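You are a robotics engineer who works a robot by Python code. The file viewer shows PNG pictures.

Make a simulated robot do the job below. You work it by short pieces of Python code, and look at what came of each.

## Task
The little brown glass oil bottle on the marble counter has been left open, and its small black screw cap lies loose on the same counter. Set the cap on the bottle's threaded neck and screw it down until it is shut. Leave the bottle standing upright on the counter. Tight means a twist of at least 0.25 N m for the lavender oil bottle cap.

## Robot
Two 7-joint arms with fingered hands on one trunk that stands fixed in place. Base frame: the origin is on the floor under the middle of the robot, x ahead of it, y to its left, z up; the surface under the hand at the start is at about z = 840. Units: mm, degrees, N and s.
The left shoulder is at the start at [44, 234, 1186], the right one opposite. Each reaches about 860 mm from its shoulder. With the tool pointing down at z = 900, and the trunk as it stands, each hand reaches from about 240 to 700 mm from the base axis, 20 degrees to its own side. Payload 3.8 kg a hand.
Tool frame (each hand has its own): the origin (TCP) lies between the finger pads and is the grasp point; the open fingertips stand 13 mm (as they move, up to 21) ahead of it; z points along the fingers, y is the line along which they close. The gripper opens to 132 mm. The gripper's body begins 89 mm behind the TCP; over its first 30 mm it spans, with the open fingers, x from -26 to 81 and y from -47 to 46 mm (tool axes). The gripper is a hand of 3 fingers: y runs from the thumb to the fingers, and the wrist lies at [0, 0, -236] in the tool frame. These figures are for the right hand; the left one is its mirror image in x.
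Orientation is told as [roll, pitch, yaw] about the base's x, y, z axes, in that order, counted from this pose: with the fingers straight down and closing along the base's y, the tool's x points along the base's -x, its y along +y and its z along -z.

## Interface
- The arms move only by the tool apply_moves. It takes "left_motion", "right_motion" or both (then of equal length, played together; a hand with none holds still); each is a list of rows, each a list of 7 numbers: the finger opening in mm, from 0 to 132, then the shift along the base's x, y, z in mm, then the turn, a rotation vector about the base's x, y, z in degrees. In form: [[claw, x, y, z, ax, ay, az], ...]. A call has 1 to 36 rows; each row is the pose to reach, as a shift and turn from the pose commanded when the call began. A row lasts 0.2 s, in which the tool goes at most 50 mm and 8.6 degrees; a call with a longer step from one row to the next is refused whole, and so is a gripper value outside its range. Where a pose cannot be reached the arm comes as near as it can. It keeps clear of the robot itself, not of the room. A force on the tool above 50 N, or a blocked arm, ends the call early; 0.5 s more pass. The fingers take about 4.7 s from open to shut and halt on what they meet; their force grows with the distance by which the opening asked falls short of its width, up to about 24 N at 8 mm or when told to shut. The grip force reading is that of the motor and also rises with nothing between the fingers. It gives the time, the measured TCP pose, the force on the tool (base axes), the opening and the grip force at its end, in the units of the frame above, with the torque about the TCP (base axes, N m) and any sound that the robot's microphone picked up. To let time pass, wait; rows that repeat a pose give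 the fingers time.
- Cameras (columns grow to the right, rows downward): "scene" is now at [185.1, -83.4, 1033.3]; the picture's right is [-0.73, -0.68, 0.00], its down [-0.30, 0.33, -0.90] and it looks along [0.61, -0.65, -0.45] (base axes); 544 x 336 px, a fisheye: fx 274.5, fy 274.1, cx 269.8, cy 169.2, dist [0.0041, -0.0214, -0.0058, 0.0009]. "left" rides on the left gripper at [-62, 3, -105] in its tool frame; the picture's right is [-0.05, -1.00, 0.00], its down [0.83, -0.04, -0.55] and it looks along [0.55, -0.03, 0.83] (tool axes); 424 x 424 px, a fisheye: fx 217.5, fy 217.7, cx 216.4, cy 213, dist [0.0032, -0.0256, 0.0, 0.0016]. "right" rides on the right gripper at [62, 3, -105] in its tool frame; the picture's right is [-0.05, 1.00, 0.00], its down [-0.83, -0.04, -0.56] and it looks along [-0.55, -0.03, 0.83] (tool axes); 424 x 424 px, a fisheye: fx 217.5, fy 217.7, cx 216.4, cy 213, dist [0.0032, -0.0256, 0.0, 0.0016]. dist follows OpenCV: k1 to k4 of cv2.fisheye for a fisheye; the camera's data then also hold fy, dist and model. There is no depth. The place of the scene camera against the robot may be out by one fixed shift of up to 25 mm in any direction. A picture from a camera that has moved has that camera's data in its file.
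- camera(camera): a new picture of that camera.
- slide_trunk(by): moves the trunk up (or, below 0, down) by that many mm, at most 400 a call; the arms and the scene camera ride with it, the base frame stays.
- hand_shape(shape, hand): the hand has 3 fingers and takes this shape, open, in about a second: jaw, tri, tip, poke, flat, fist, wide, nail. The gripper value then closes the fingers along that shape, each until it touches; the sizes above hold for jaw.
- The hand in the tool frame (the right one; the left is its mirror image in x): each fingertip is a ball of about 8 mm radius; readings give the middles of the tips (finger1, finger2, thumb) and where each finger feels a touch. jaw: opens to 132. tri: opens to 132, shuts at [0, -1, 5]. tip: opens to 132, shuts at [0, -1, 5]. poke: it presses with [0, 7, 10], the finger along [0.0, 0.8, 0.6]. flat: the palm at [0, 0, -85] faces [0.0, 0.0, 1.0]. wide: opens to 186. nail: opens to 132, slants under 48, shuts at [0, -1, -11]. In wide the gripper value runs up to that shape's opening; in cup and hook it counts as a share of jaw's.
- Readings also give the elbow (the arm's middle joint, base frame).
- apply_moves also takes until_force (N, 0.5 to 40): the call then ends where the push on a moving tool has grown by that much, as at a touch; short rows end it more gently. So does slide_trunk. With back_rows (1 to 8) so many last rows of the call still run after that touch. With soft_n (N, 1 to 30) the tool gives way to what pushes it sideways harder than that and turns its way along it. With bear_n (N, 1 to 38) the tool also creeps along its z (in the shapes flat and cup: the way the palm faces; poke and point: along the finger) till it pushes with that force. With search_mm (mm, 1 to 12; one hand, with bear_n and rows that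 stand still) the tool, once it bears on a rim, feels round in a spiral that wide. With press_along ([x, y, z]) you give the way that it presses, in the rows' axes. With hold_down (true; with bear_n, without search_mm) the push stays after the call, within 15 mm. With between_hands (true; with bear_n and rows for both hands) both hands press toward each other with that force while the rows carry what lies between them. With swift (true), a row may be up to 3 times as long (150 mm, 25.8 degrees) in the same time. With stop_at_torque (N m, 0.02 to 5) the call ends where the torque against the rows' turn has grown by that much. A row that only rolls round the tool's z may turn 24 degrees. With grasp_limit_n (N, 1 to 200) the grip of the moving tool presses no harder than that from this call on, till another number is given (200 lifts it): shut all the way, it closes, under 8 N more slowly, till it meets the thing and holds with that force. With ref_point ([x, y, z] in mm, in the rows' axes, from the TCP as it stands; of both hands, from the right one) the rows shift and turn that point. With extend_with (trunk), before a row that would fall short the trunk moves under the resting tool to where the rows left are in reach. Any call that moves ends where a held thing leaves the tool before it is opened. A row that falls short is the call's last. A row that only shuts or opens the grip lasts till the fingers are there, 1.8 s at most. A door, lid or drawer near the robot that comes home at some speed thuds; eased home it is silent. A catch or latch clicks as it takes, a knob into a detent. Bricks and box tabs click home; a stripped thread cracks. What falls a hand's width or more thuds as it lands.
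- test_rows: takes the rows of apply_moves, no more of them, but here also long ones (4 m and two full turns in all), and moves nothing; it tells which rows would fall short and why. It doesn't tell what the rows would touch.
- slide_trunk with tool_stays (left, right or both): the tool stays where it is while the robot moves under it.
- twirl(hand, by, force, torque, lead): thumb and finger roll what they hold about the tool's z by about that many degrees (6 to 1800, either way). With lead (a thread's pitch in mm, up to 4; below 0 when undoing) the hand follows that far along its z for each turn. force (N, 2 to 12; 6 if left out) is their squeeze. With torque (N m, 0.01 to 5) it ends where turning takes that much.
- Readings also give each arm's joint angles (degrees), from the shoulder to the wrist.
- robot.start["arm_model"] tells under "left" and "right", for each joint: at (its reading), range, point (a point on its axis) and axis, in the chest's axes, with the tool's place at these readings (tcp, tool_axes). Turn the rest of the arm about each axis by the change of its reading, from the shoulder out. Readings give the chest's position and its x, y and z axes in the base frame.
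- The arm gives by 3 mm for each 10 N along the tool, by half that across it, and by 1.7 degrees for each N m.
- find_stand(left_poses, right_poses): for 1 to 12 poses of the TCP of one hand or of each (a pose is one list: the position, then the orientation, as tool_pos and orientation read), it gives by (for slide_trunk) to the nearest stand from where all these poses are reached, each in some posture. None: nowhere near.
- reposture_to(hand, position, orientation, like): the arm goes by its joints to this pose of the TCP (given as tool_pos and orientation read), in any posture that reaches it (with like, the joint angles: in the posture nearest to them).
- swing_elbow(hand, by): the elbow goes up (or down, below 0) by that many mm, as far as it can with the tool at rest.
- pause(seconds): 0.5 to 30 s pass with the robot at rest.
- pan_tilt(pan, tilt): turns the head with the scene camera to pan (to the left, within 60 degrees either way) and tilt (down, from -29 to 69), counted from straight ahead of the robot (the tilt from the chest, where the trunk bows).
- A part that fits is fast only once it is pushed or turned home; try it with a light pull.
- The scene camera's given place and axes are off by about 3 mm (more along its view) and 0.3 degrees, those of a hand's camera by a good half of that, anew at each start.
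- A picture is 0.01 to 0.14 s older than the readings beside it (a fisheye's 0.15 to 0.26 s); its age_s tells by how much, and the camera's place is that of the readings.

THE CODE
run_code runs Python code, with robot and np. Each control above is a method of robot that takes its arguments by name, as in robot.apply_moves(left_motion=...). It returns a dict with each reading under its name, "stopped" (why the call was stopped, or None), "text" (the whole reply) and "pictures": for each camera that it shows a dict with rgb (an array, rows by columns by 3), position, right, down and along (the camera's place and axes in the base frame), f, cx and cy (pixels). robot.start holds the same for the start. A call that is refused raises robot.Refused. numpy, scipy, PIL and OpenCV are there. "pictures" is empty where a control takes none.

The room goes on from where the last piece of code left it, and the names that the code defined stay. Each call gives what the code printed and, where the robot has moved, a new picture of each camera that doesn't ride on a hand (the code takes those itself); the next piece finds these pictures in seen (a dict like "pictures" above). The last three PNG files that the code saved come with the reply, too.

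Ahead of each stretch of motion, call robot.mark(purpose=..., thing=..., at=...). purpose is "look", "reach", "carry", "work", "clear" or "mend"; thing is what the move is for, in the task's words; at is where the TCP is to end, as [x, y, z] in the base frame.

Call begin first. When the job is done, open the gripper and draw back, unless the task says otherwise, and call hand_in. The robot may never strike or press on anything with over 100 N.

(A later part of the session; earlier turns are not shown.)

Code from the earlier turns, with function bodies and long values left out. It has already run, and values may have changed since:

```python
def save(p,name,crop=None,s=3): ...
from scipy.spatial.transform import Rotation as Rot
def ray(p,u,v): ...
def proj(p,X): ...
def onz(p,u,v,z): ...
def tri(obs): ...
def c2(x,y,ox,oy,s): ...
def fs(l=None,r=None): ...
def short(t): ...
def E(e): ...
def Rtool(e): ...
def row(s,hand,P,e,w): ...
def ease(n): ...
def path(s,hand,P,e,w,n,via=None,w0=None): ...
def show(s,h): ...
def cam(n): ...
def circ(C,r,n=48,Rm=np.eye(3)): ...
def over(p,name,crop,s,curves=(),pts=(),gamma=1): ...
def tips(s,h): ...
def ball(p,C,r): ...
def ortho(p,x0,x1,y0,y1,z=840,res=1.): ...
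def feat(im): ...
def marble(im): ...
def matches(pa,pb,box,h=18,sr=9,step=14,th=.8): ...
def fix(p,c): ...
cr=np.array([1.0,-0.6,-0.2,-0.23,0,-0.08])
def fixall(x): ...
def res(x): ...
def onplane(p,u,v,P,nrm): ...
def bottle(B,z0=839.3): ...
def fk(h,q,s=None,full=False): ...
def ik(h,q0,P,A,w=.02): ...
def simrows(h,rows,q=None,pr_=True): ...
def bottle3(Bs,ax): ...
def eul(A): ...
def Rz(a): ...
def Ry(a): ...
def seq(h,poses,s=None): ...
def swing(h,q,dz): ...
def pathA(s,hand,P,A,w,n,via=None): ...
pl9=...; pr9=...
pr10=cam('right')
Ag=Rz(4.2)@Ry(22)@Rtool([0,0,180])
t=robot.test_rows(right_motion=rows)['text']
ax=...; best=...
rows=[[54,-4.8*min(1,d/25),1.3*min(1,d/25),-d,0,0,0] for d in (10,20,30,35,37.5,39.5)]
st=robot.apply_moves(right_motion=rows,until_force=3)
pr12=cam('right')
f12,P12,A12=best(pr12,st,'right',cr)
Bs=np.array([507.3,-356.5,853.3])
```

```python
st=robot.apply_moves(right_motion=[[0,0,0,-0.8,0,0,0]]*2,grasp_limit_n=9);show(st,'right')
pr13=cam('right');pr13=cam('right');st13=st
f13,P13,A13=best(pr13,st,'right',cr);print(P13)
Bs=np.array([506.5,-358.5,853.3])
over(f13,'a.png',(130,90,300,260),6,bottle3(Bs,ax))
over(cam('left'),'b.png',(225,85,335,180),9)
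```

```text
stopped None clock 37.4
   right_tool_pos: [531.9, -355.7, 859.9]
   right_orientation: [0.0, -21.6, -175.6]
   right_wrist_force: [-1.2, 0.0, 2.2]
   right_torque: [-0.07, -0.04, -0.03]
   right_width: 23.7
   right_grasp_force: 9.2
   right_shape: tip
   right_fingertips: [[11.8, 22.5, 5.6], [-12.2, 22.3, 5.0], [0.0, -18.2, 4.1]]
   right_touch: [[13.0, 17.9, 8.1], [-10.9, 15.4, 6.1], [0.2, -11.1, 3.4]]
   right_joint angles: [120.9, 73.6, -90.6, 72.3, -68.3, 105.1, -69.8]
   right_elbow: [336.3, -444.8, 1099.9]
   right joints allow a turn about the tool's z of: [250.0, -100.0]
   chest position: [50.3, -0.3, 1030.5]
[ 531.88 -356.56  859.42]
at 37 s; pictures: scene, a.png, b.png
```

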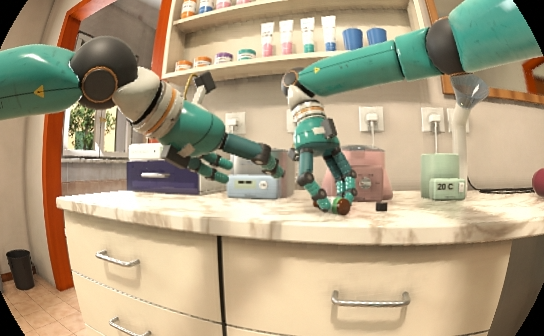

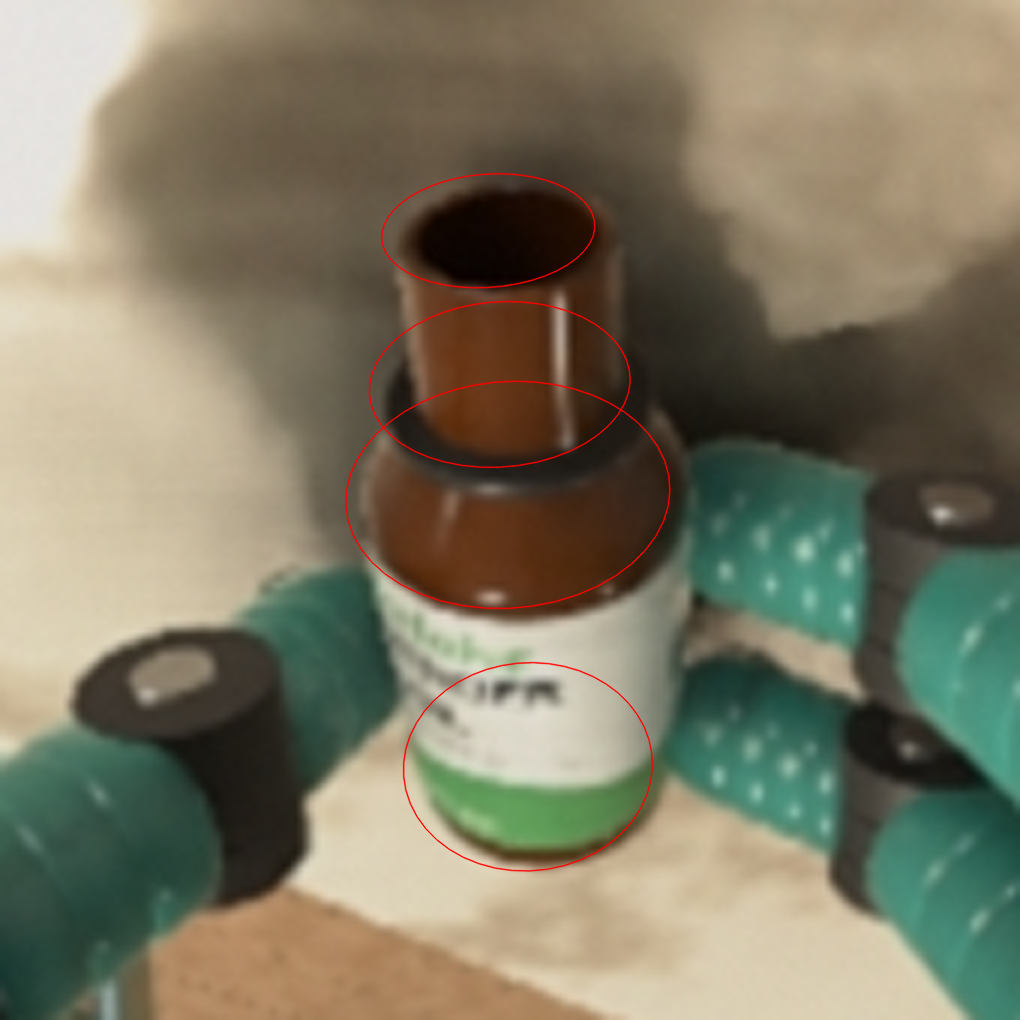

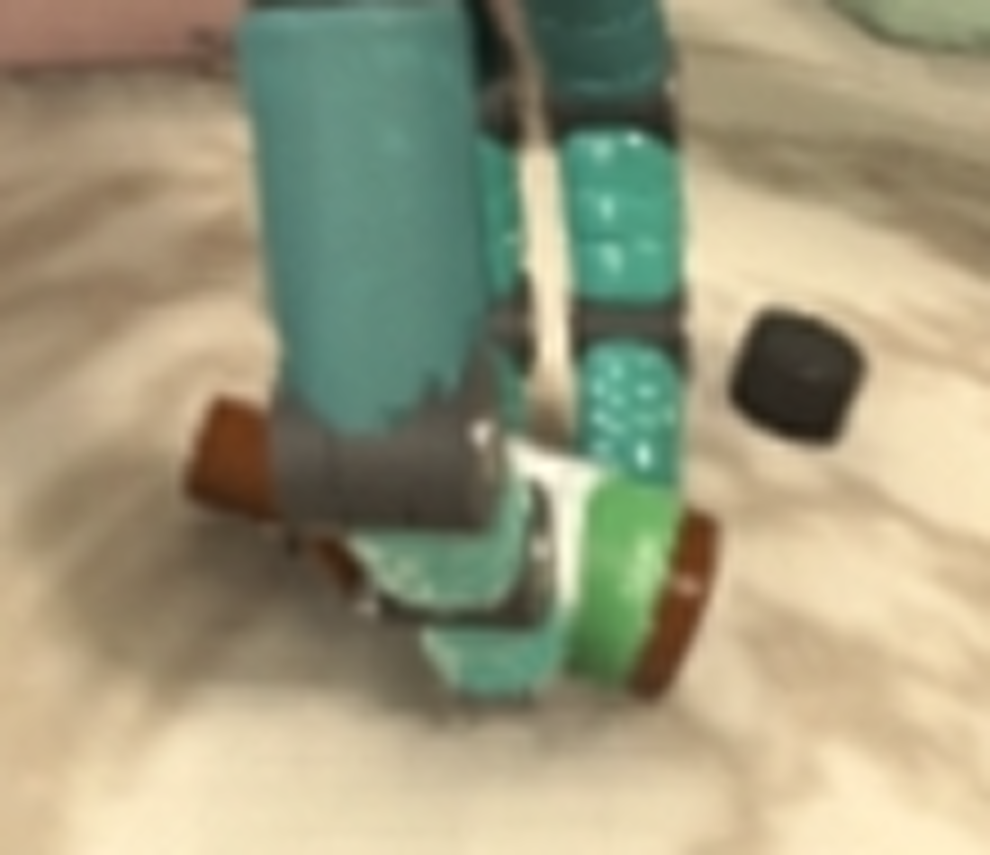

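```python
robot.mark(purpose='mend',thing='oil bottle (stand it up)',at=[604,-324,866])
Am=Rz(15)@Ry(22-50)@Rtool([0,0,180])
rows=pathA(st,'right',[604,-324,895],Am,0,14,via=[540,-354,900])
t=robot.test_rows(right_motion=rows)['text'];print(t)
if 'short' not in t:
    st=robot.apply_moves(right_motion=rows);show(st,'right')
    if not st['stopped']:
        st=robot.swing_elbow(hand='right',by=-80);show(st,'right')
    pr14=cam('right');pr14=cam('right');st14=st
    over(pr14,'a.png',(130,90,300,260),6)
    save(cam('left'),'l.png',s=2)
```

```text
every row is in reach
right fingertips at the last pose, as now bent (base frame): [[622.0, -342.0, 895.0], [602.0, -348.0, 884.0], [601.0, -307.0, 890.0]]
stopped None clock 40.4
   right_tool_pos: [603.3, -325.5, 892.1]
   right_orientation: [-0.2, 27.5, -165.0]
   right_wrist_force: [-0.5, 0.3, -0.5]
   right_torque: [-0.03, 0.02, 0.0]
   right_width: 23.4
   right_grasp_force: 8.2
   right_shape: tip
   right_fingertips: [[11.8, 22.5, 5.6], [-12.2, 22.3, 5.0], [0.0, -18.2, 4.1]]
   right_touch: [[11.1, 15.9, 4.6], [-11.1, 16.2, 6.7], [-0.6, -10.6, 4.0]]
   right_joint angles: [116.8, 93.8, -81.2, 105.2, -88.5, 61.9, -64.3]
   right_elbow: [247.9, -512.6, 1108.6]
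   right joints allow a turn about the tool's z of: [230.0, -100.0]
   chest position: [50.5, -0.4, 1030.5]
stopped None clock 42.2
   right_tool_pos: [603.1, -325.4, 892.3]
   right_orientation: [-0.3, 27.5, -165.0]
   right_wrist_force: [0.2, 0.1, -0.5]
   right_torque: [0.01, -0.02, 0.0]
   right_width: 23.7
   right_grasp_force: 8.8
   right_shape: tip
   right_fingertips: [[11.8, 22.5, 5.6], [-11.8, 21.9, 4.7], [0.0, -18.2, 4.1]]
   right_touch: [[10.6, 16.1, 5.4], [-10.7, 16.2, 5.6], [-0.2, -11.9, 4.1]]
   right_joint angles: [82.7, 85.9, -35.3, 104.0, -97.1, 77.6, -65.3]
   right_elbow: [255.4, -517.7, 1034.5]
   chest position: [50.0, -0.5, 1028.9]
at 42 s; pictures: scene, a.png, l.png
```

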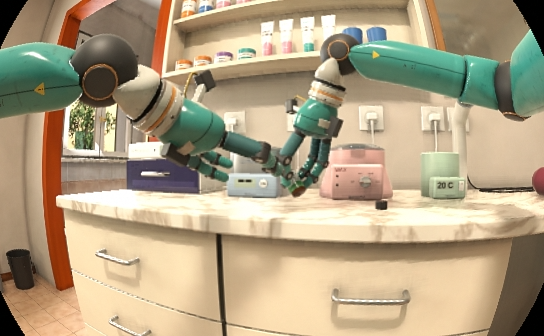

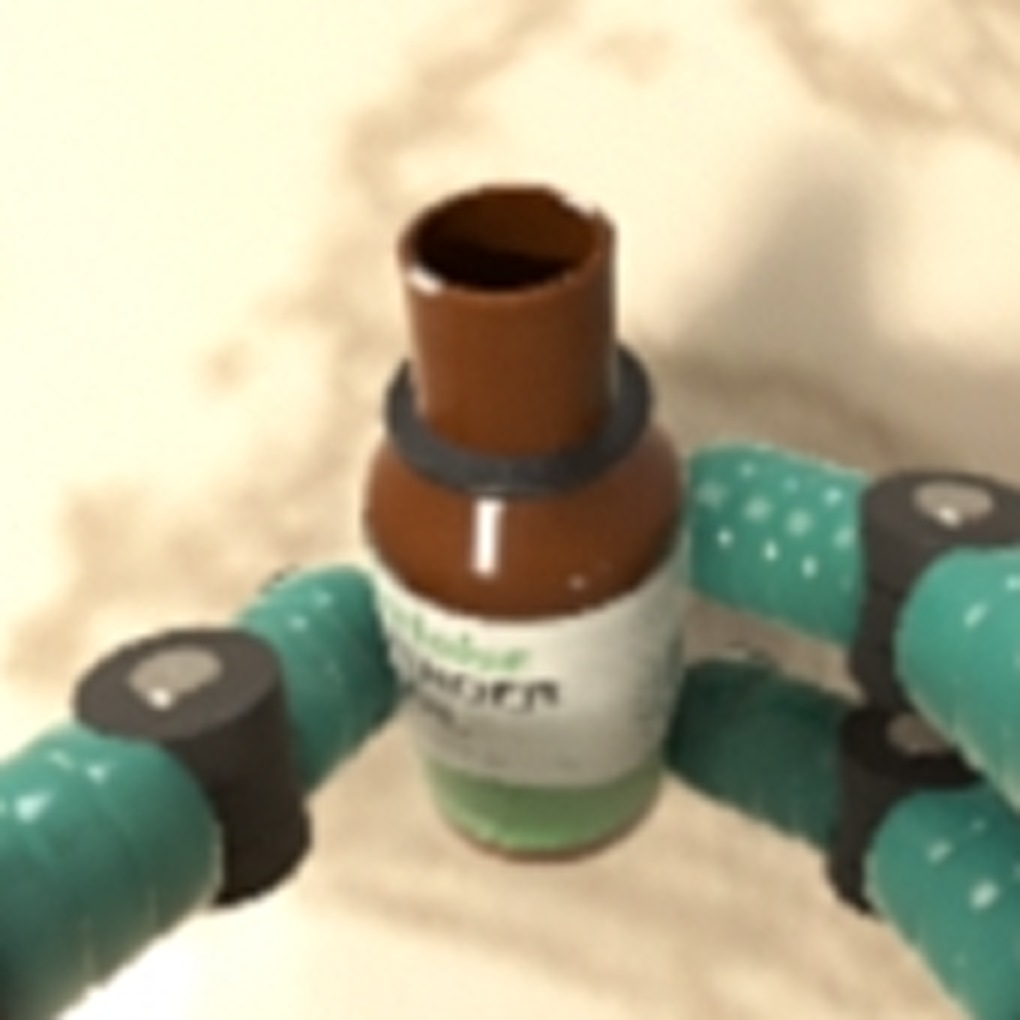

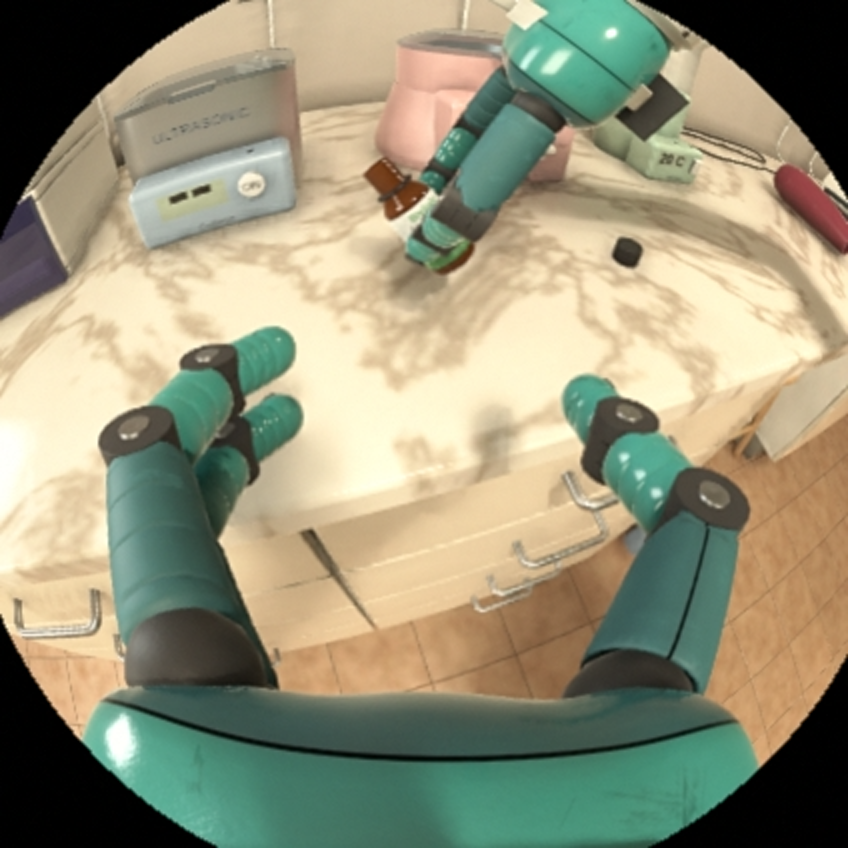

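```python
Af=Rz(25)@Ry(21.6-90)@Rtool([0,0,180])
rows=pathA(st,'right',[604,-324,881],Af,0,13)
t=robot.test_rows(right_motion=rows+[row(st,'right',[604,-324,862],eul(Af),0)])['text'];print(t);print(simrows('right',rows,pr_=False))
if 'short' not in t:
    st=robot.apply_moves(right_motion=rows);show(st,'right')
    pr15=cam('right');pr15=cam('right');st15=st;pl15=cam('left');ps15=cam('scene')
    f15,P15,A15=best(pr15,st,'right',cr);print(P15)
    b_t=A13.T@(np.array([506.5,-360,853.3])-P13);a_t=A13.T@ax
    Bb=P15+A15@b_t;print(Bb,A15@a_t*100)
    cl=np.array([1.3,0,0,0,0.1,0])
    g15,PL15,AL15=best(pl15,st,'left',cl)
    over(f15,'a.png',(130,90,300,260),5,bottle(Bb[:2],Bb[2]))
    over(g15,'b.png',(170,65,270,165),9,bottle(Bb[:2],Bb[2]))
    save(ps15,'s.png',(260,140,340,220),10)
```

```text
every row is in reach
right fingertips at the last pose, as now bent (base frame): [[622.0, -339.0, 873.0], [614.0, -342.0, 851.0], [601.0, -305.0, 862.0]]
[  27.84   98.34   -9.17  117.14 -141.45   11.99  -36.24]
stopped None clock 45.3
   right_tool_pos: [604.1, -323.1, 882.5]
   right_orientation: [-0.4, 68.4, -155.8]
   right_wrist_force: [-1.0, -0.2, 0.3]
   right_torque: [0.01, 0.01, -0.02]
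   right_width: 24.0
   right_grasp_force: 9.4
   right_shape: tip
   right_fingertips: [[12.5, 21.5, 5.2], [-11.8, 21.9, 4.7], [0.0, -18.2, 4.1]]
   right_touch: [[10.8, 14.9, 5.1], [-10.9, 15.1, 5.9], [0.1, -12.2, 4.1]]
   right_joint angles: [27.9, 98.5, -9.7, 117.2, -143.8, 11.9, -33.5]
   right_elbow: [152.1, -555.9, 1043.8]
   right joints allow a turn about the tool's z of: [330.0, -160.0]
   chest position: [49.2, 0.3, 1031.0]
[ 604.49 -323.5   882.6 ]
[ 610.65 -322.24  857.03] [  0.25  -0.55 100.  ]
at 45 s; pictures: scene, a.png, b.png, s.png
```

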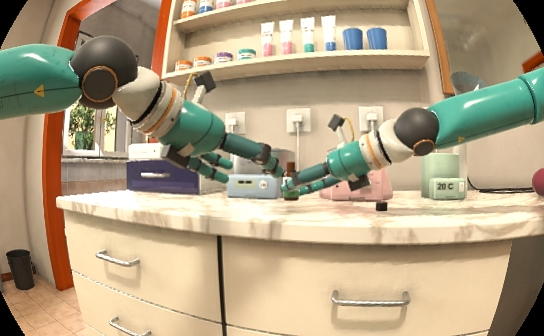

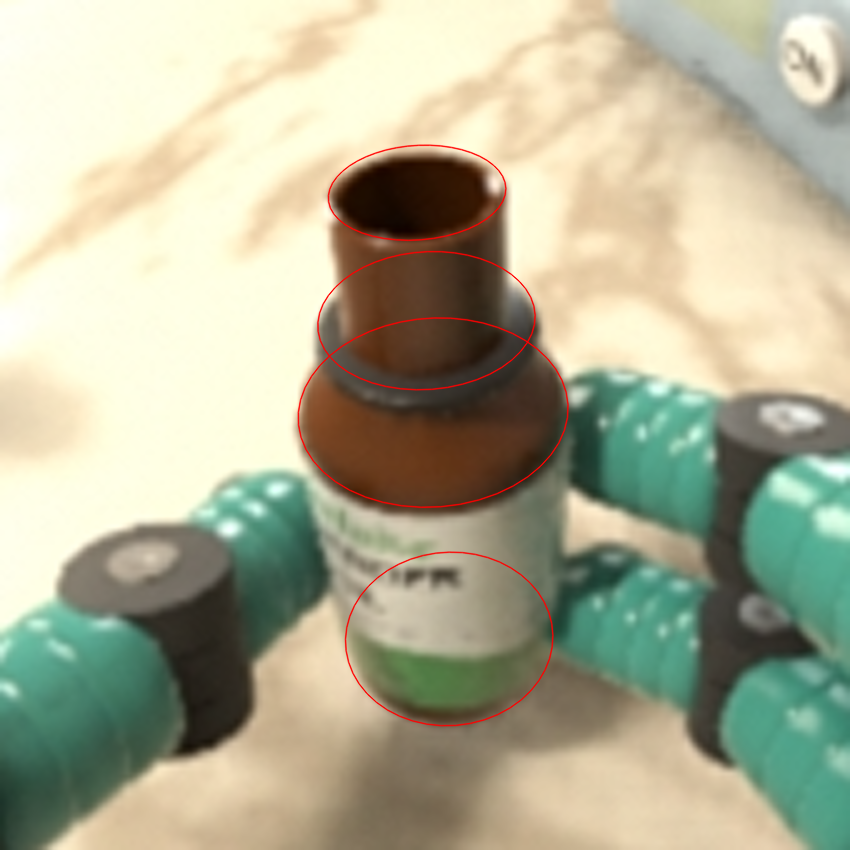

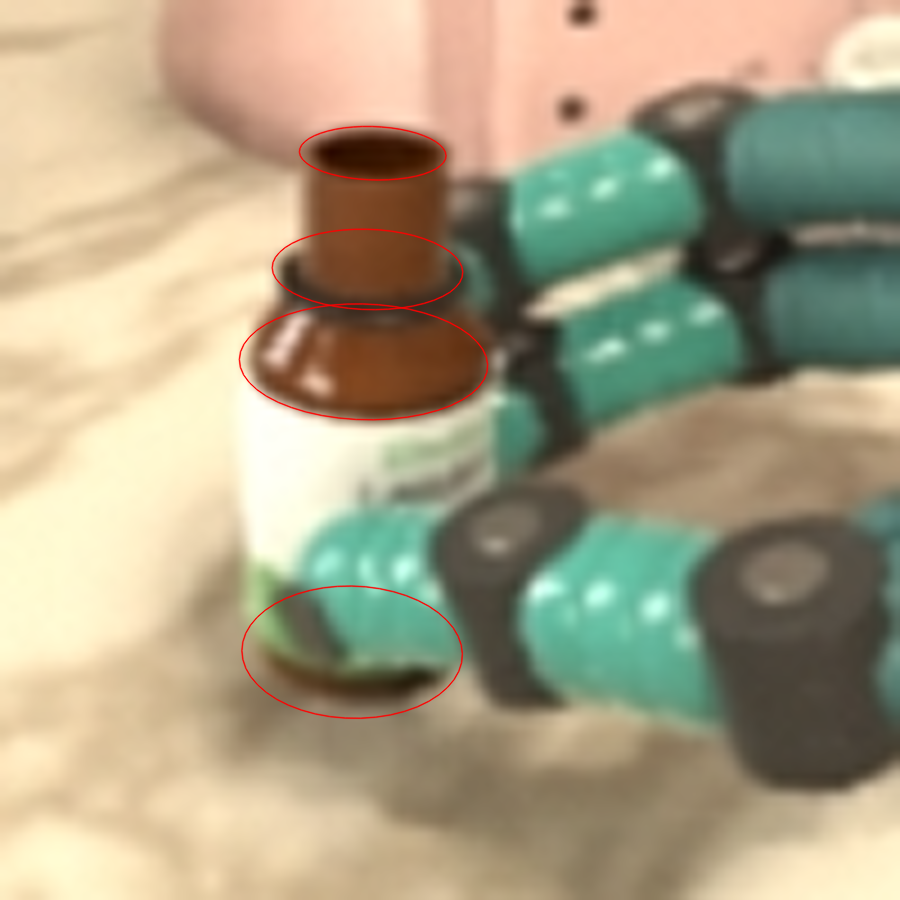

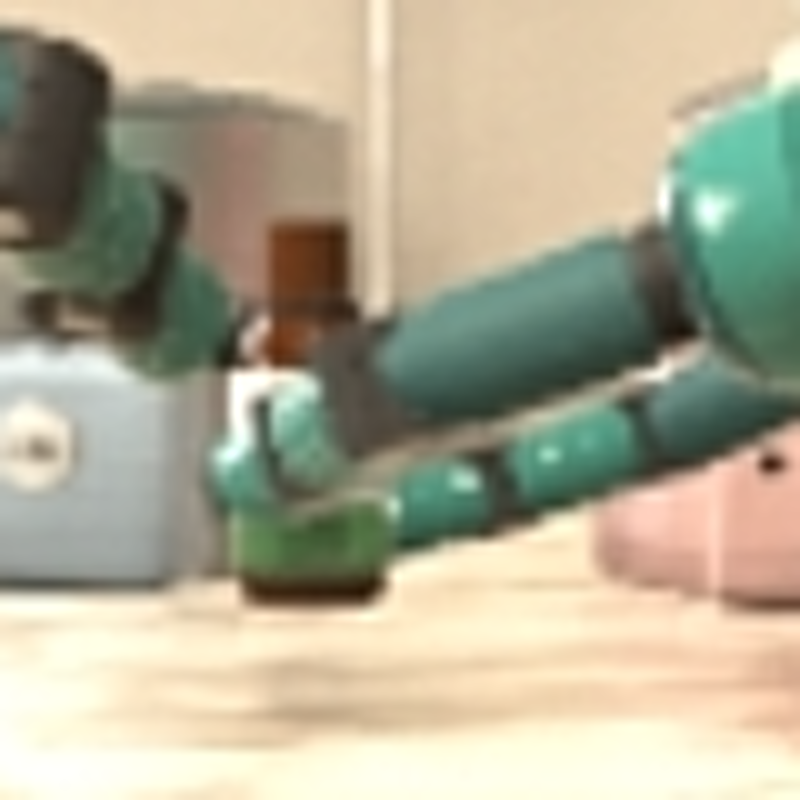

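```python
st=robot.swing_elbow(hand='right',by=-65);show(st,'right')
rows=[[0,0,0,-d,0,0,0] for d in (4,8,12,14,15.3,16.5,17.5,18.5,19.5,20.5,21.5,22.5)]
t=robot.test_rows(right_motion=rows)['text'];print(t);print(simrows('right',rows,pr_=False))
if 'short' not in t and not st['stopped']:
    st=robot.apply_moves(right_motion=rows,until_force=2.5);show(st,'right')
pr16=cam('right');pr16=cam('right');st16=st;pl16=cam('left');ps16=cam('scene')
f16,P16,A16=best(pr16,st,'right',cr);print(P16)
Bb=P16+A16@b_t;print(Bb,A16@a_t*100)
g16,PL16,AL16=best(pl16,st,'left',cl)
over(f16,'a.png',(130,90,300,260),5,bottle(Bb[:2]))
over(g16,'b.png',(170,75,270,175),9,bottle(Bb[:2]))
save(ps16,'s.png',(260,140,340,220),10)
```

```text
stopped None clock 46.5
   right_tool_pos: [605.8, -322.4, 884.3]
   right_orientation: [-0.4, 68.4, -155.8]
   right_wrist_force: [0.1, 0.1, -0.4]
   right_torque: [-0.04, 0.02, 0.0]
   right_width: 24.0
   right_grasp_force: 9.5
   right_shape: tip
   right_fingertips: [[12.5, 21.5, 5.2], [-11.8, 21.9, 4.7], [0.0, -18.2, 4.1]]
   right_touch: [[11.1, 14.8, 5.4], [-11.3, 14.9, 6.0], [0.1, -11.9, 4.6]]
   right_joint angles: [25.5, 86.2, 1.3, 117.0, -121.3, 22.1, -64.2]
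   right_elbow: [141.5, -557.8, 980.6]
   chest position: [49.1, 0.4, 1031.0]
every row is in reach
right fingertips at the last pose, as now bent (base frame): [[622.0, -338.0, 869.0], [614.0, -342.0, 847.0], [601.0, -305.0, 859.0]]
[  25.93   83.08   -1.03  116.21 -124.08   21.48  -65.15]
stopped stopped in row 9 (right hand): the force on the tool changed by as much as was asked; the commanded pose now lies on the row's line, as far along as the tool got clock 48.9
   right_tool_pos: [605.0, -322.8, 866.3]
   right_orientation: [-0.5, 68.4, -155.9]
   right_wrist_force: [-0.3, -0.8, 1.4]
   right_torque: [-0.01, 0.03, -0.02]
   right_width: 23.4
   right_grasp_force: 8.4
   right_shape: tip
   right_fingertips: [[10.9, 21.2, 4.4], [-11.8, 21.9, 4.7], [-0.2, -19.6, 3.6]]
   right_touch: [[10.9, 14.7, 4.2], [-11.0, 15.0, 5.7], [0.0, -12.3, 4.5]]
   right_joint angles: [25.9, 83.7, -0.4, 116.5, -123.5, 21.9, -64.8]
   right_elbow: [142.0, -556.2, 965.8]
   right joints allow a turn about the tool's z of: [330.0, -150.0]
   chest position: [49.0, 0.3, 1031.0]
   stopped in row 9 (right hand): the force on the tool changed by as much as was asked; the commanded pose now lies on the row's line, as far along as the tool got
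[ 605.03 -323.14  866.95]
[ 611.18 -321.87  841.37] [  0.28  -0.61 100.  ]
at 49 s; pictures: scene, a.png, b.png, s.png
```

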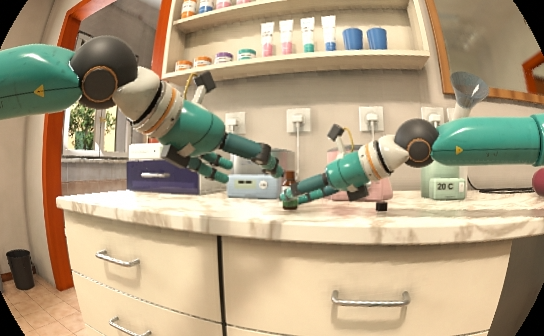

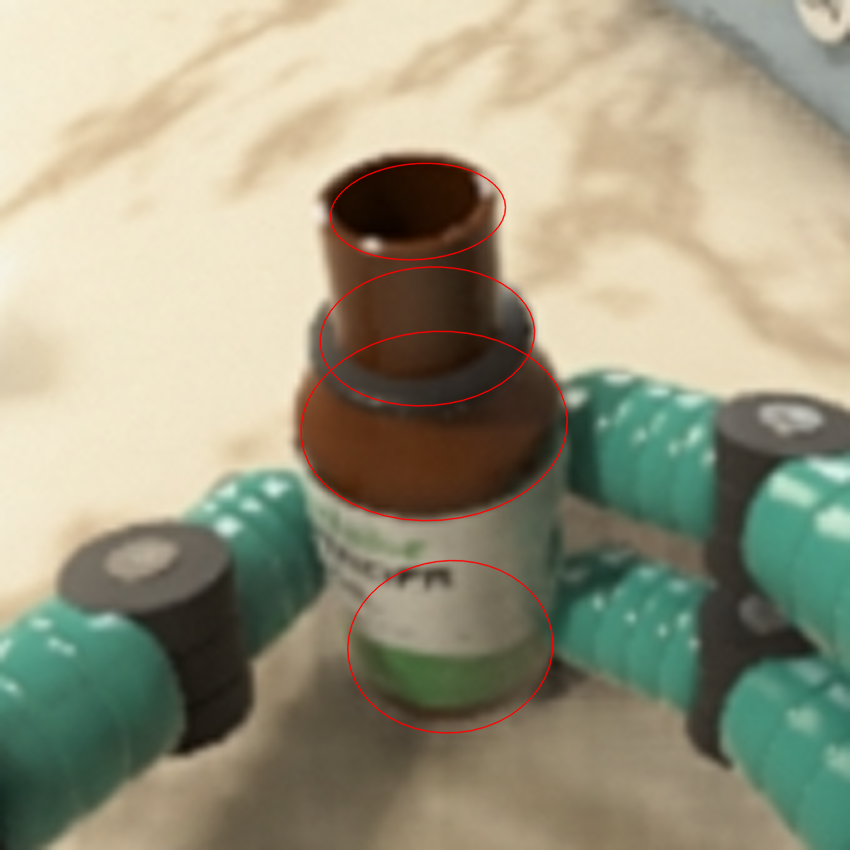

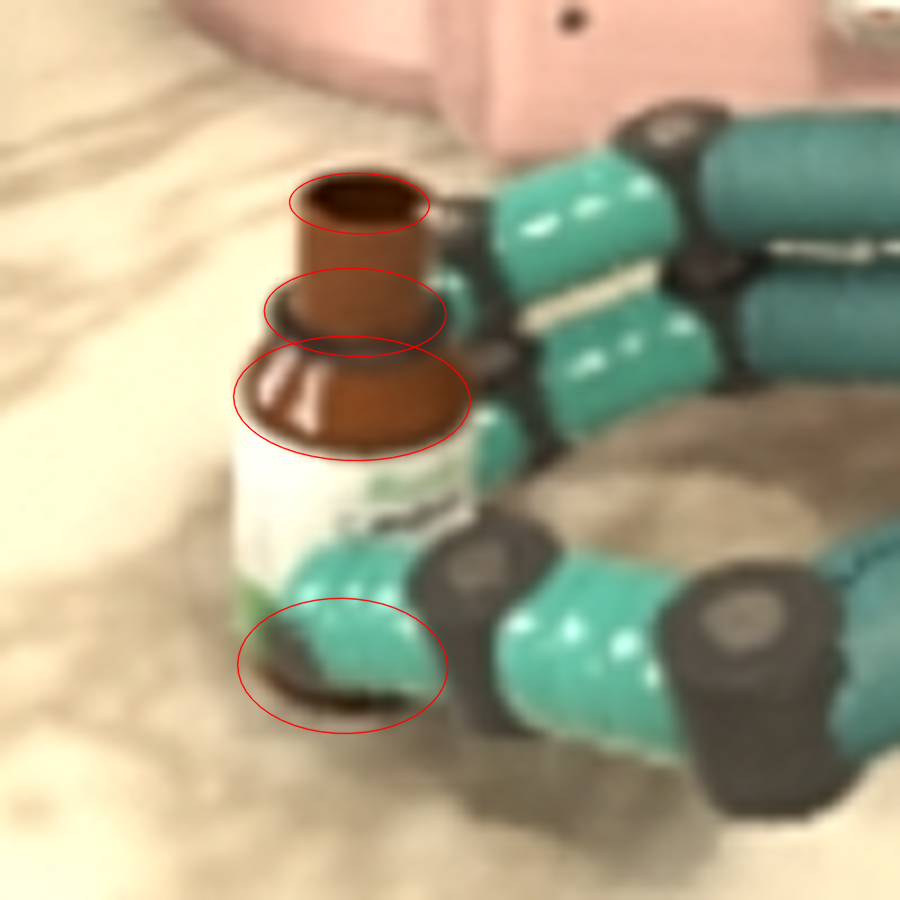

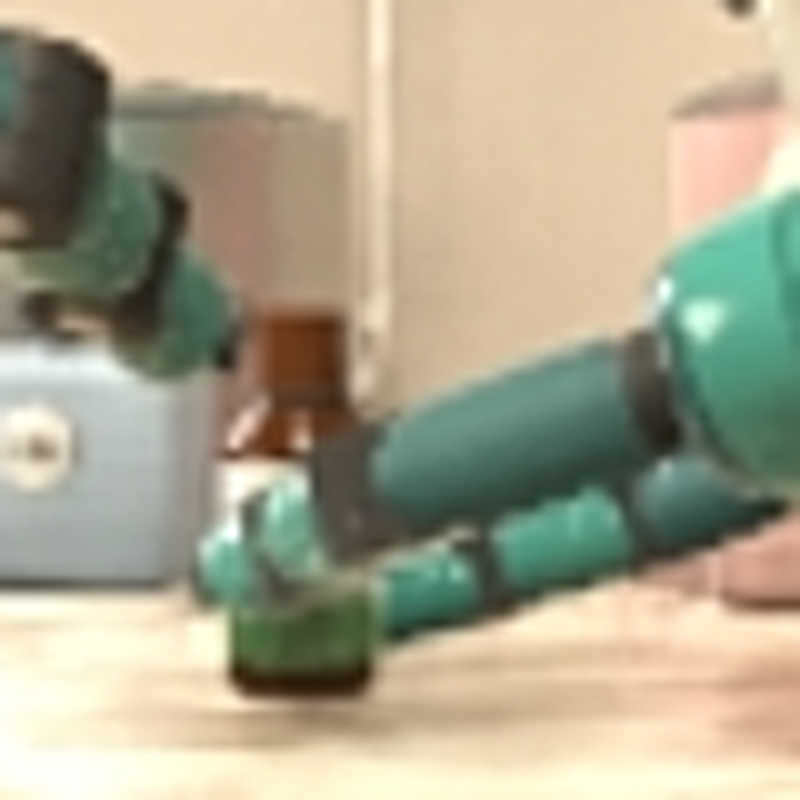

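```python
robot.mark(purpose='clear',thing='oil bottle',at=[556,-345,888])
st=robot.apply_moves(right_motion=[[32,0,0,0,0,0,0],[70,0,0,0,0,0,0]]);show(st,'right')
q=cam('right');over(q,'a.png',(100,90,330,260),4)
z=Rtool(st['right_orientation'])[:,2]
rows=[[70,*map(float,-d*z),0,0,0] for d in (3,8,15,25,35,45,52)]
print(simrows('right',rows,pr_=False))
if st['right_width']>62:
    st=robot.apply_moves(right_motion=rows,until_force=5);show(st,'right')
pr17=cam('right');pr17=cam('right');st17=st;pl17=cam('left')
save(pr17,'r.png',s=2);save(pl17,'l.png',s=2)
```

```text
stopped None clock 50.6
   right_tool_pos: [605.2, -322.7, 866.1]
   right_orientation: [-0.4, 68.4, -155.8]
   right_wrist_force: [0.9, 0.7, -0.9]
   right_mean force: [-0.2, -0.12, 0.26]
   right_torque: [-0.01, -0.05, 0.01]
   right_width: 68.9
   right_grasp_force: 0.1
   right_shape: tip
   right_fingertips: [[11.5, 41.4, 5.9], [-11.7, 41.6, 5.5], [-0.5, -43.9, 3.8]]
   right_joint angles: [25.9, 83.7, -0.5, 116.5, -123.6, 21.9, -64.8]
   right_elbow: [142.0, -556.2, 965.8]
   right joints allow a turn about the tool's z of: [330.0, -150.0]
   chest position: [49.2, 0.3, 1031.0]
[   3.38   86.33   20.41  121.93 -117.05   18.99  -68.05]
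stopped None clock 53.3
   right_tool_pos: [562.7, -343.0, 884.9]
   right_orientation: [-0.4, 68.4, -155.7]
   right_wrist_force: [0.2, -0.2, -0.3]
   right_torque: [-0.03, 0.0, -0.02]
   right_width: 69.0
   right_grasp_force: 0.1
   right_shape: tip
   right_fingertips: [[11.5, 41.4, 5.9], [-11.7, 41.6, 5.5], [-0.5, -43.9, 3.8]]
   right_joint angles: [2.9, 87.0, 20.4, 121.7, -117.4, 18.2, -67.4]
   right_elbow: [95.7, -563.7, 998.9]
   right joints allow a turn about the tool's z of: [310.0, -160.0]
   chest position: [49.2, 0.3, 1031.0]
at 53 s; pictures: scene, a.png, r.png, l.png
```

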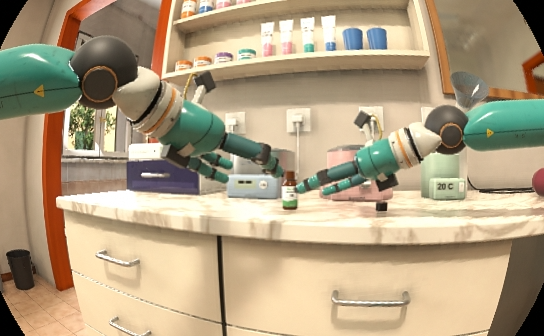

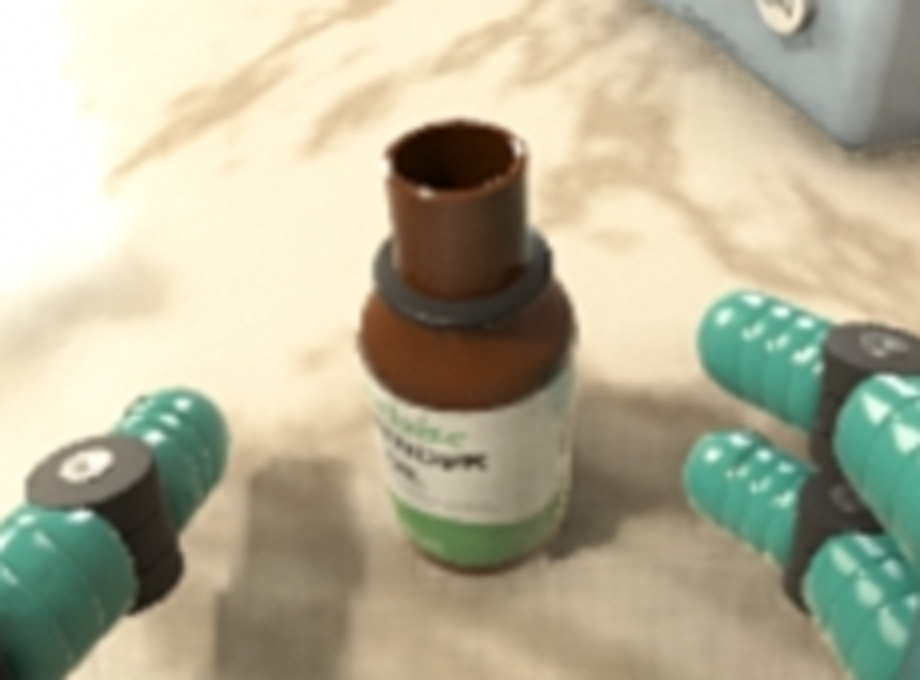

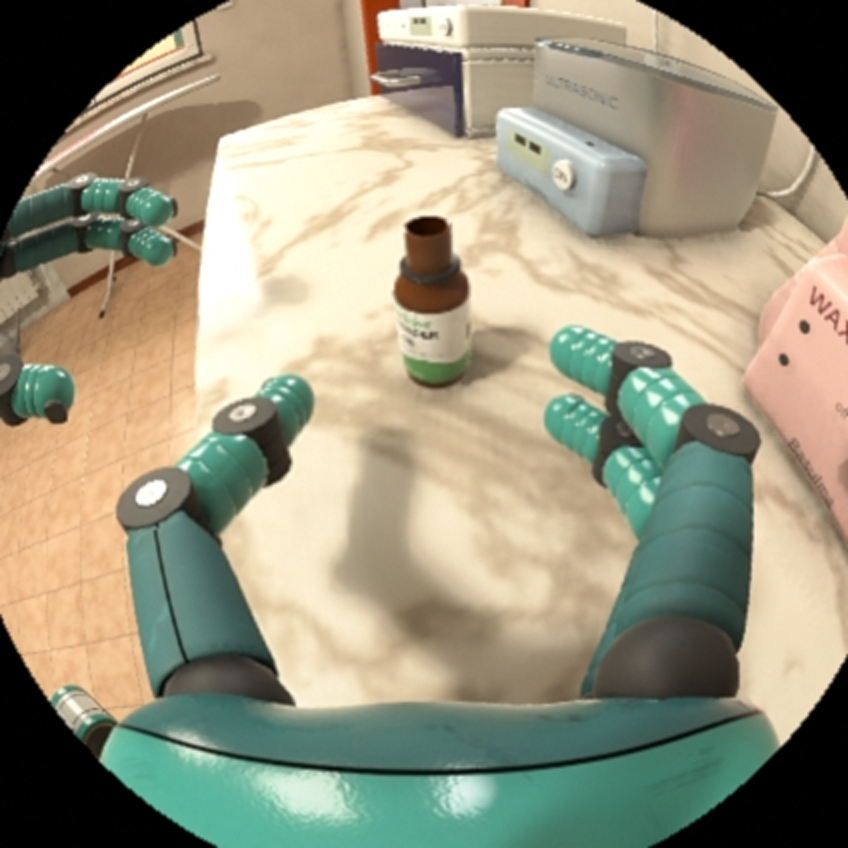

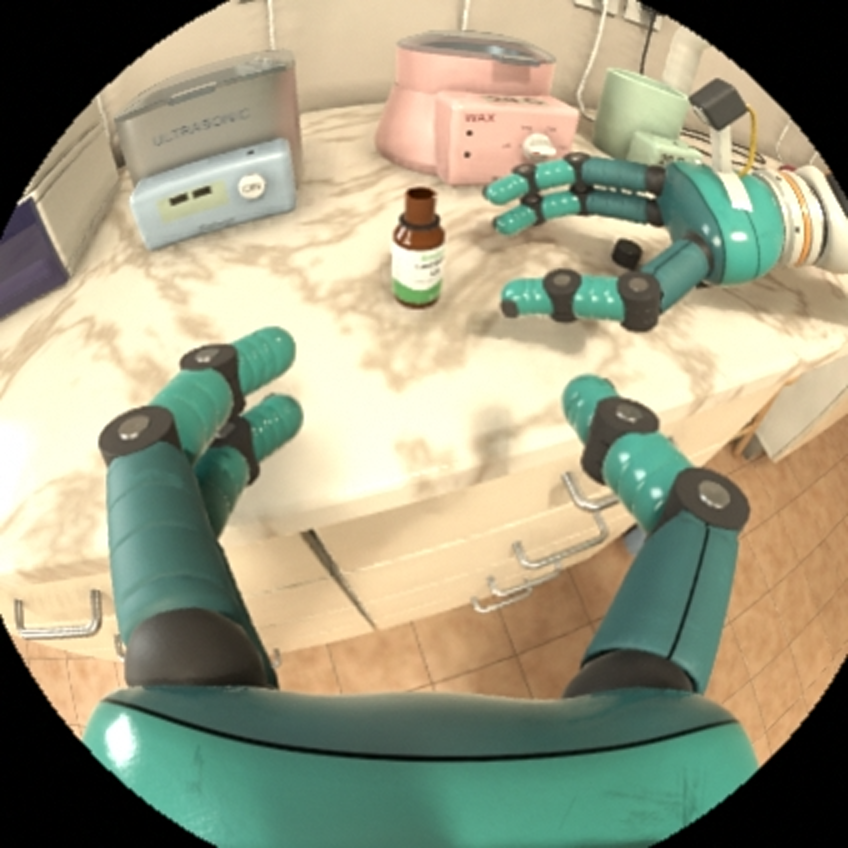

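```python
f17,P17,A17=best(pr17,st,'right',cr);g17,PL17,AL17=best(pl17,st,'left',cl)
print(tri([(f17,*c2(428,225,0,0,2)),(g17,*c2(420,193,0,0,2))]))
def trial(q,via,yaw=130,v=True):
    rows=path(st,'right',[501.5,-447,890],[0,0,yaw],36,14,via=via)
    q=simrows('right',rows,q,pr_=v);print('at cap',np.round(q))
    for P in np.linspace([501.5,-447,890],[611,-322,945],6):
        q,e=ik('right',q,P,Rtool([0,0,yaw]))
        if v: print(np.round(q),round(e,1),np.round(fk('right',q,full=True)[2][3]))
    print('at bottle',np.round(q))
q0=np.array(st['right_joint angles'])
trial(q0,[510,-380,920])
for dz in (-50,-90):
    q=swing('right',q0,dz);print(dz,q);trial(q,[510,-380,920],v=False)
qb=np.array([100,95,-62,93,-85,97,-20.]);qb,_=ik('right',qb,np.array([501.5,-447,900]),Rtool([0,0,130]));print(qb)
for t in np.linspace(0,1,8): P,A,pts=fk('right',q0+(qb-q0)*t,full=True);print(P,pts[3])
```

```text
(array([ 611.21, -322.  ,  909.85]), [array([-0.1 ,  0.22]), array([-0.05, -0.15])])
[   3.   86.   22.  123. -118.   22.  -65.] 0.0 [  91. -565.  997.]
[   3.   86.   25.  125. -118.   29.  -59.] 0.0 [  90. -565.  997.]
[   3.   87.   29.  126. -117.   38.  -52.] 0.0 [  93. -565. 1006.]
[   3.   90.   32.  127. -114.   46.  -46.] 0.0 [ 100. -565. 1019.]
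[   3.   93.   34.  126. -110.   53.  -40.] 0.0 [ 109. -563. 1035.]
[   4.   96.   35.  124. -105.   59.  -35.] 0.0 [ 118. -561. 1053.]
[  4. 100.  36. 121. -99.  64. -31.] 0.0 [ 128. -556. 1072.]
[  5. 104.  35. 117. -93.  67. -28.] 0.0 [ 138. -550. 1092.]
[  4. 109.  34. 113. -87.  70. -26.] 0.0 [ 149. -542. 1113.]
[  2. 114.  33. 107. -80.  72. -25.] 0.0 [ 160. -531. 1134.]
[ -1. 119.  32. 101. -73.  73. -25.] 0.0 [ 174. -518. 1152.]
[ -5. 123.  32.  94. -66.  75. -25.] 0.0 [ 190. -504. 1166.]
[ -9. 126.  32.  89. -61.  77. -26.] 0.0 [ 202. -494. 1172.]
[-10. 128.  32.  86. -59.  78. -27.] 0.0 [ 208. -490. 1174.]
at cap [-10. 128.  32.  86. -59.  78. -27.]
[-11. 128.  32.  86. -59.  78. -27.] 0.0 [ 209. -489. 1175.]
[-14. 134.  34.  82. -54.  77. -27.] 0.0 [ 232. -465. 1187.]
[-17. 140.  37.  77. -50.  78. -27.] 0.0 [ 253. -441. 1194.]
[-20. 146.  39.  71. -47.  79. -27.] 0.0 [ 274. -416. 1197.]
[-32. 147.  59.  63. -56.  87. -23.] 0.0 [ 296. -409. 1172.]
[-47. 147.  90.  61. -74.  95. -18.] 10.4 [ 312. -413. 1134.]
at bottle [-47. 147.  90.  61. -74.  95. -18.]
-50 [   9.84   78.02   20.26  122.13 -112.05   27.54  -78.31]
at cap [ -6. 130.  25.  87. -56.  75. -28.]
at bottle [-47. 147.  90.  61. -74.  95. -18.]
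-90 [  14.48   70.66   21.41  122.42 -110.92   35.38  -84.17]
at cap [ -4. 132.  20.  87. -53.  73. -30.]
at bottle [-47. 147.  90.  61. -74.  95. -18.]
[100.56  98.59 -60.11  93.   -78.07  96.15 -18.56]
[ 560.73 -343.28  884.62] [  93.03 -564.62  999.23]
[ 578.21 -349.59  854.63] [ 125.2  -560.99  997.74]
[ 586.49 -357.88  833.59] [ 154.6  -555.71 1004.14]
[ 585.87 -370.49  823.83] [ 179.43 -549.48 1017.09]
[ 576.72 -387.68  826.45] [ 198.41 -543.01 1034.93]
[ 559.3  -407.83  841.19] [ 210.84 -536.96 1055.72]
[ 533.99 -428.42  866.51] [ 216.62 -531.84 1077.48]
[ 501.5 -447.   900. ] [ 216.2  -528.07 1098.33]
at 53 s; pictures: none, as the robot has not moved
```

```python
def simto(h,q,P1,A1,n=10):
    P0,A0=fk(h,q);rv=Rot.from_matrix(A1@A0.T).as_rotvec();qs=[]
    for t in np.arange(1,n+1)/n:
        q,e=ik(h,q,P0+(np.array(P1)-P0)*t,Rot.from_rotvec(rv*t).as_matrix()@A0);qs.append(q)
    return q,np.array(qs)
A0=Rtool(st['right_orientation']);Ac=Rtool([0,0,130]);rv=Rot.from_matrix(Ac@A0.T).as_rotvec()
for fr,Pm in ((.5,[540,-385,905]),(.65,[530,-400,905]),(.75,[530,-405,905]),(.85,[535,-405,900])):
  Amid=Rot.from_rotvec(rv*fr).as_matrix()@A0
  q1,qs=simto('right',q0,Pm,Amid);print(fr,np.round(q1),fk('right',q1,full=True)[2][3])
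  for dz in (-60,-110):
    q2=swing('right',q1,dz)
    q3,_=simto('right',q2,[501.5,-447,885],Ac);q4,_=simto('right',q3,[611,-322,945],Ac)
    print('   ',dz,np.round(q2),np.round(q3),np.round(q4))
```

```text
0.5 [  8. 106.  28. 117. -97.  58. -31.] [ 144.25 -547.45 1098.19]
    -60 [  32.   95.   13.  119. -102.   71.  -33.] [ 70.  88. -18.  92. -90. 109. -17.] [108.  65. -44.  70. -97. 115. -12.]
    -110 [  38.   85.   14.  119. -107.   81.  -36.] [ 67.  84. -12.  92. -94. 112. -17.] [108.  65. -44.  70. -97. 115. -12.]
0.65 [  6. 114.  28. 110. -84.  63. -27.] [ 160.92 -529.67 1137.4 ]
    -60 [-130.  120.  172.  111.  -99.   77.  -28.] [-66. 122. 101.  85. -78.  91. -21.] [-48. 147.  90.  61. -74.  95. -18.]
    -110 [-133.  129.  182.  111. -105.   87.  -30.] [-66. 122. 101.  85. -78.  91. -21.] [-48. 147.  90.  61. -74.  95. -18.]
0.75 [  3. 123.  27. 103. -74.  64. -27.] [ 180.34 -506.76 1169.51]
    -60 [-77. 117. 116. 101. -89.  78. -25.] [-66. 122. 101.  85. -78.  91. -21.] [-48. 147.  90.  61. -74.  95. -18.]
    -110 [-114.  125.  160.  103.  -98.   89.  -25.] [-66. 122. 101.  85. -78.  91. -21.] [-48. 147.  90.  61. -74.  95. -18.]
0.85 [ -4. 131.  27.  94. -62.  65. -28.] [ 208.45 -477.02 1192.88]
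    -60 [-43. 123.  78.  92. -78.  79. -23.] [-45. 122.  76.  85. -72.  87. -22.] [-48. 147.  90.  61. -74.  95. -18.]
    -110 [-87. 125. 131.  93. -90.  90. -21.] [-66. 122. 101.  85. -78.  91. -21.] [-48. 147.  90.  61. -74.  95. -18.]
at 53 s; pictures: none, as the robot has not moved
```

```python
robot.mark(purpose='reach',thing='black screw cap',at=[501,-447,854])
Amid=Rot.from_rotvec(rv*.47).as_matrix()@A0
rows=pathA(st,'right',[533,-388,905],Amid,40,9)
print(robot.test_rows(right_motion=rows)['text'].split('\n')[0])
st=robot.apply_moves(right_motion=rows);show(st,'right')
q1=np.array(st['right_joint angles'])
for dz in (-20,-30,-45,-60):
    q2=swing('right',q1,dz)
    q3,qs=simto('right',q2,[501.5,-447,885],Ac);q4,_=simto('right',q3,[611,-322,945],Ac)
    print('   ',dz,np.round(q2),np.round(q3),np.round(q4),qs[:,1].max())
```

```text
every row is in reach
stopped None clock 55.5
   right_tool_pos: [531.4, -388.4, 905.3]
   right_orientation: [-15.0, 36.0, 161.2]
   right_wrist_force: [0.2, 0.5, 0.5]
   right_torque: [-0.02, 0.01, 0.02]
   right_width: 39.3
   right_grasp_force: 0.1
   right_shape: tip
   right_fingertips: [[11.9, 28.1, 6.1], [-12.0, 28.5, 5.0], [0.4, -28.9, 3.9]]
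   right_joint angles: [6.7, 99.5, 32.8, 120.4, -100.9, 60.8, -34.0]
   right_elbow: [129.1, -559.5, 1062.6]
   right joints allow a turn about the tool's z of: [210.0, -130.0]
   chest position: [49.2, 0.3, 1031.0]
    -20 [  15.   96.   27.  121. -102.   65.  -35.] [ -6. 131.  23.  86. -54.  74. -29.] [-48. 147.  90.  61. -74.  95. -18.] 131.256405072436
    -30 [  18.   94.   25.  121. -103.   67.  -35.] [ -5. 132.  21.  87. -53.  73. -30.] [-48. 147.  90.  61. -74.  95. -18.] 132.076581566937
    -45 [  22.   92.   23.  121. -104.   70.  -36.] [ -4. 133.  19.  87. -52.  72. -30.] [-48. 147.  90.  61. -74.  95. -18.] 133.07831943483217
    -60 [  26.   89.   22.  122. -105.   73.  -37.] [ 69.  87. -17.  92. -91. 109. -17.] [108.  65. -44.  70. -97. 115. -12.] 97.96336673024571
at 55 s; pictures: scene
```

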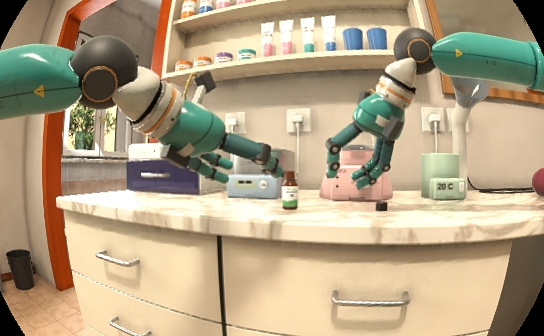

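```python
st=robot.swing_elbow(hand='right',by=-75);show(st,'right')
rows=path(st,'right',[501.3,-447,882],[0,0,130],38,10,via=[505,-440,905])
print(robot.test_rows(right_motion=rows)['text'].split('\n')[0]);simrows('right',rows)
st=robot.apply_moves(right_motion=rows);show(st,'right')
pr18=cam('right');pr18=cam('right');st18=st
f18,P18,A18=best(pr18,st,'right',cr);print(P18)
C=np.array([500.7,-447.6,853.5])
over(f18,'a.png',(140,130,300,250),6,[circ(C,10.4),circ(C-[0,0,14],10.4)])
```

```text
stopped None clock 56.8
   right_tool_pos: [531.6, -388.6, 904.9]
   right_orientation: [-14.7, 35.6, 161.3]
   right_wrist_force: [-0.1, -0.7, 0.4]
   right_torque: [0.0, 0.0, 0.02]
   right_width: 39.1
   right_grasp_force: 0.1
   right_shape: tip
   right_fingertips: [[11.9, 28.1, 6.1], [-12.0, 28.5, 5.0], [0.4, -28.9, 3.9]]
   right_joint angles: [29.0, 86.5, 20.9, 121.3, -106.0, 76.3, -38.0]
   right_elbow: [147.5, -559.8, 995.6]
   chest position: [49.1, 0.5, 1030.8]
every row is in reach
[  29.   87.   21.  121. -105.   77.  -37.] 0.0 [ 150. -556.  998.]
[  30.   89.   20.  119. -103.   80.  -35.] 0.0 [ 152. -556. 1008.]
[ 33.  92.  17. 116. -99.  82. -32.] 0.0 [ 157. -555. 1023.]
[ 37.  94.  12. 112. -95.  85. -29.] 0.0 [ 163. -553. 1038.]
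[ 44.  95.   5. 109. -93.  89. -27.] 0.0 [ 173. -550. 1044.]
[ 52.  94.  -2. 105. -92.  94. -24.] 0.0 [ 187. -546. 1039.]
[ 58.  91.  -7. 101. -92. 100. -22.] 0.0 [ 202. -542. 1031.]
[ 63.  88. -11.  97. -92. 106. -19.] 0.0 [ 217. -536. 1023.]
[ 67.  87. -14.  94. -92. 109. -18.] 0.0 [ 227. -531. 1018.]
[ 68.  86. -15.  93. -92. 110. -17.] 0.0 [ 232. -529. 1017.]
stopped None clock 59.3
   right_tool_pos: [500.5, -444.9, 882.6]
   right_orientation: [0.0, 0.1, 130.0]
   right_wrist_force: [0.8, -0.1, -0.6]
   right_torque: [0.0, 0.0, 0.0]
   right_width: 38.5
   right_grasp_force: 0.0
   right_shape: tip
   right_fingertips: [[12.8, 26.4, 5.6], [-11.7, 27.4, 6.4], [0.4, -28.9, 3.9]]
   right_joint angles: [72.0, 90.6, -23.0, 93.2, -87.3, 105.4, -16.7]
   right_elbow: [225.1, -531.5, 1038.8]
   right joints allow a turn about the tool's z of: [190.0, -150.0]
   chest position: [49.8, 0.7, 1029.8]
[ 500.75 -445.84  883.82]
at 59 s; pictures: scene, a.png
```

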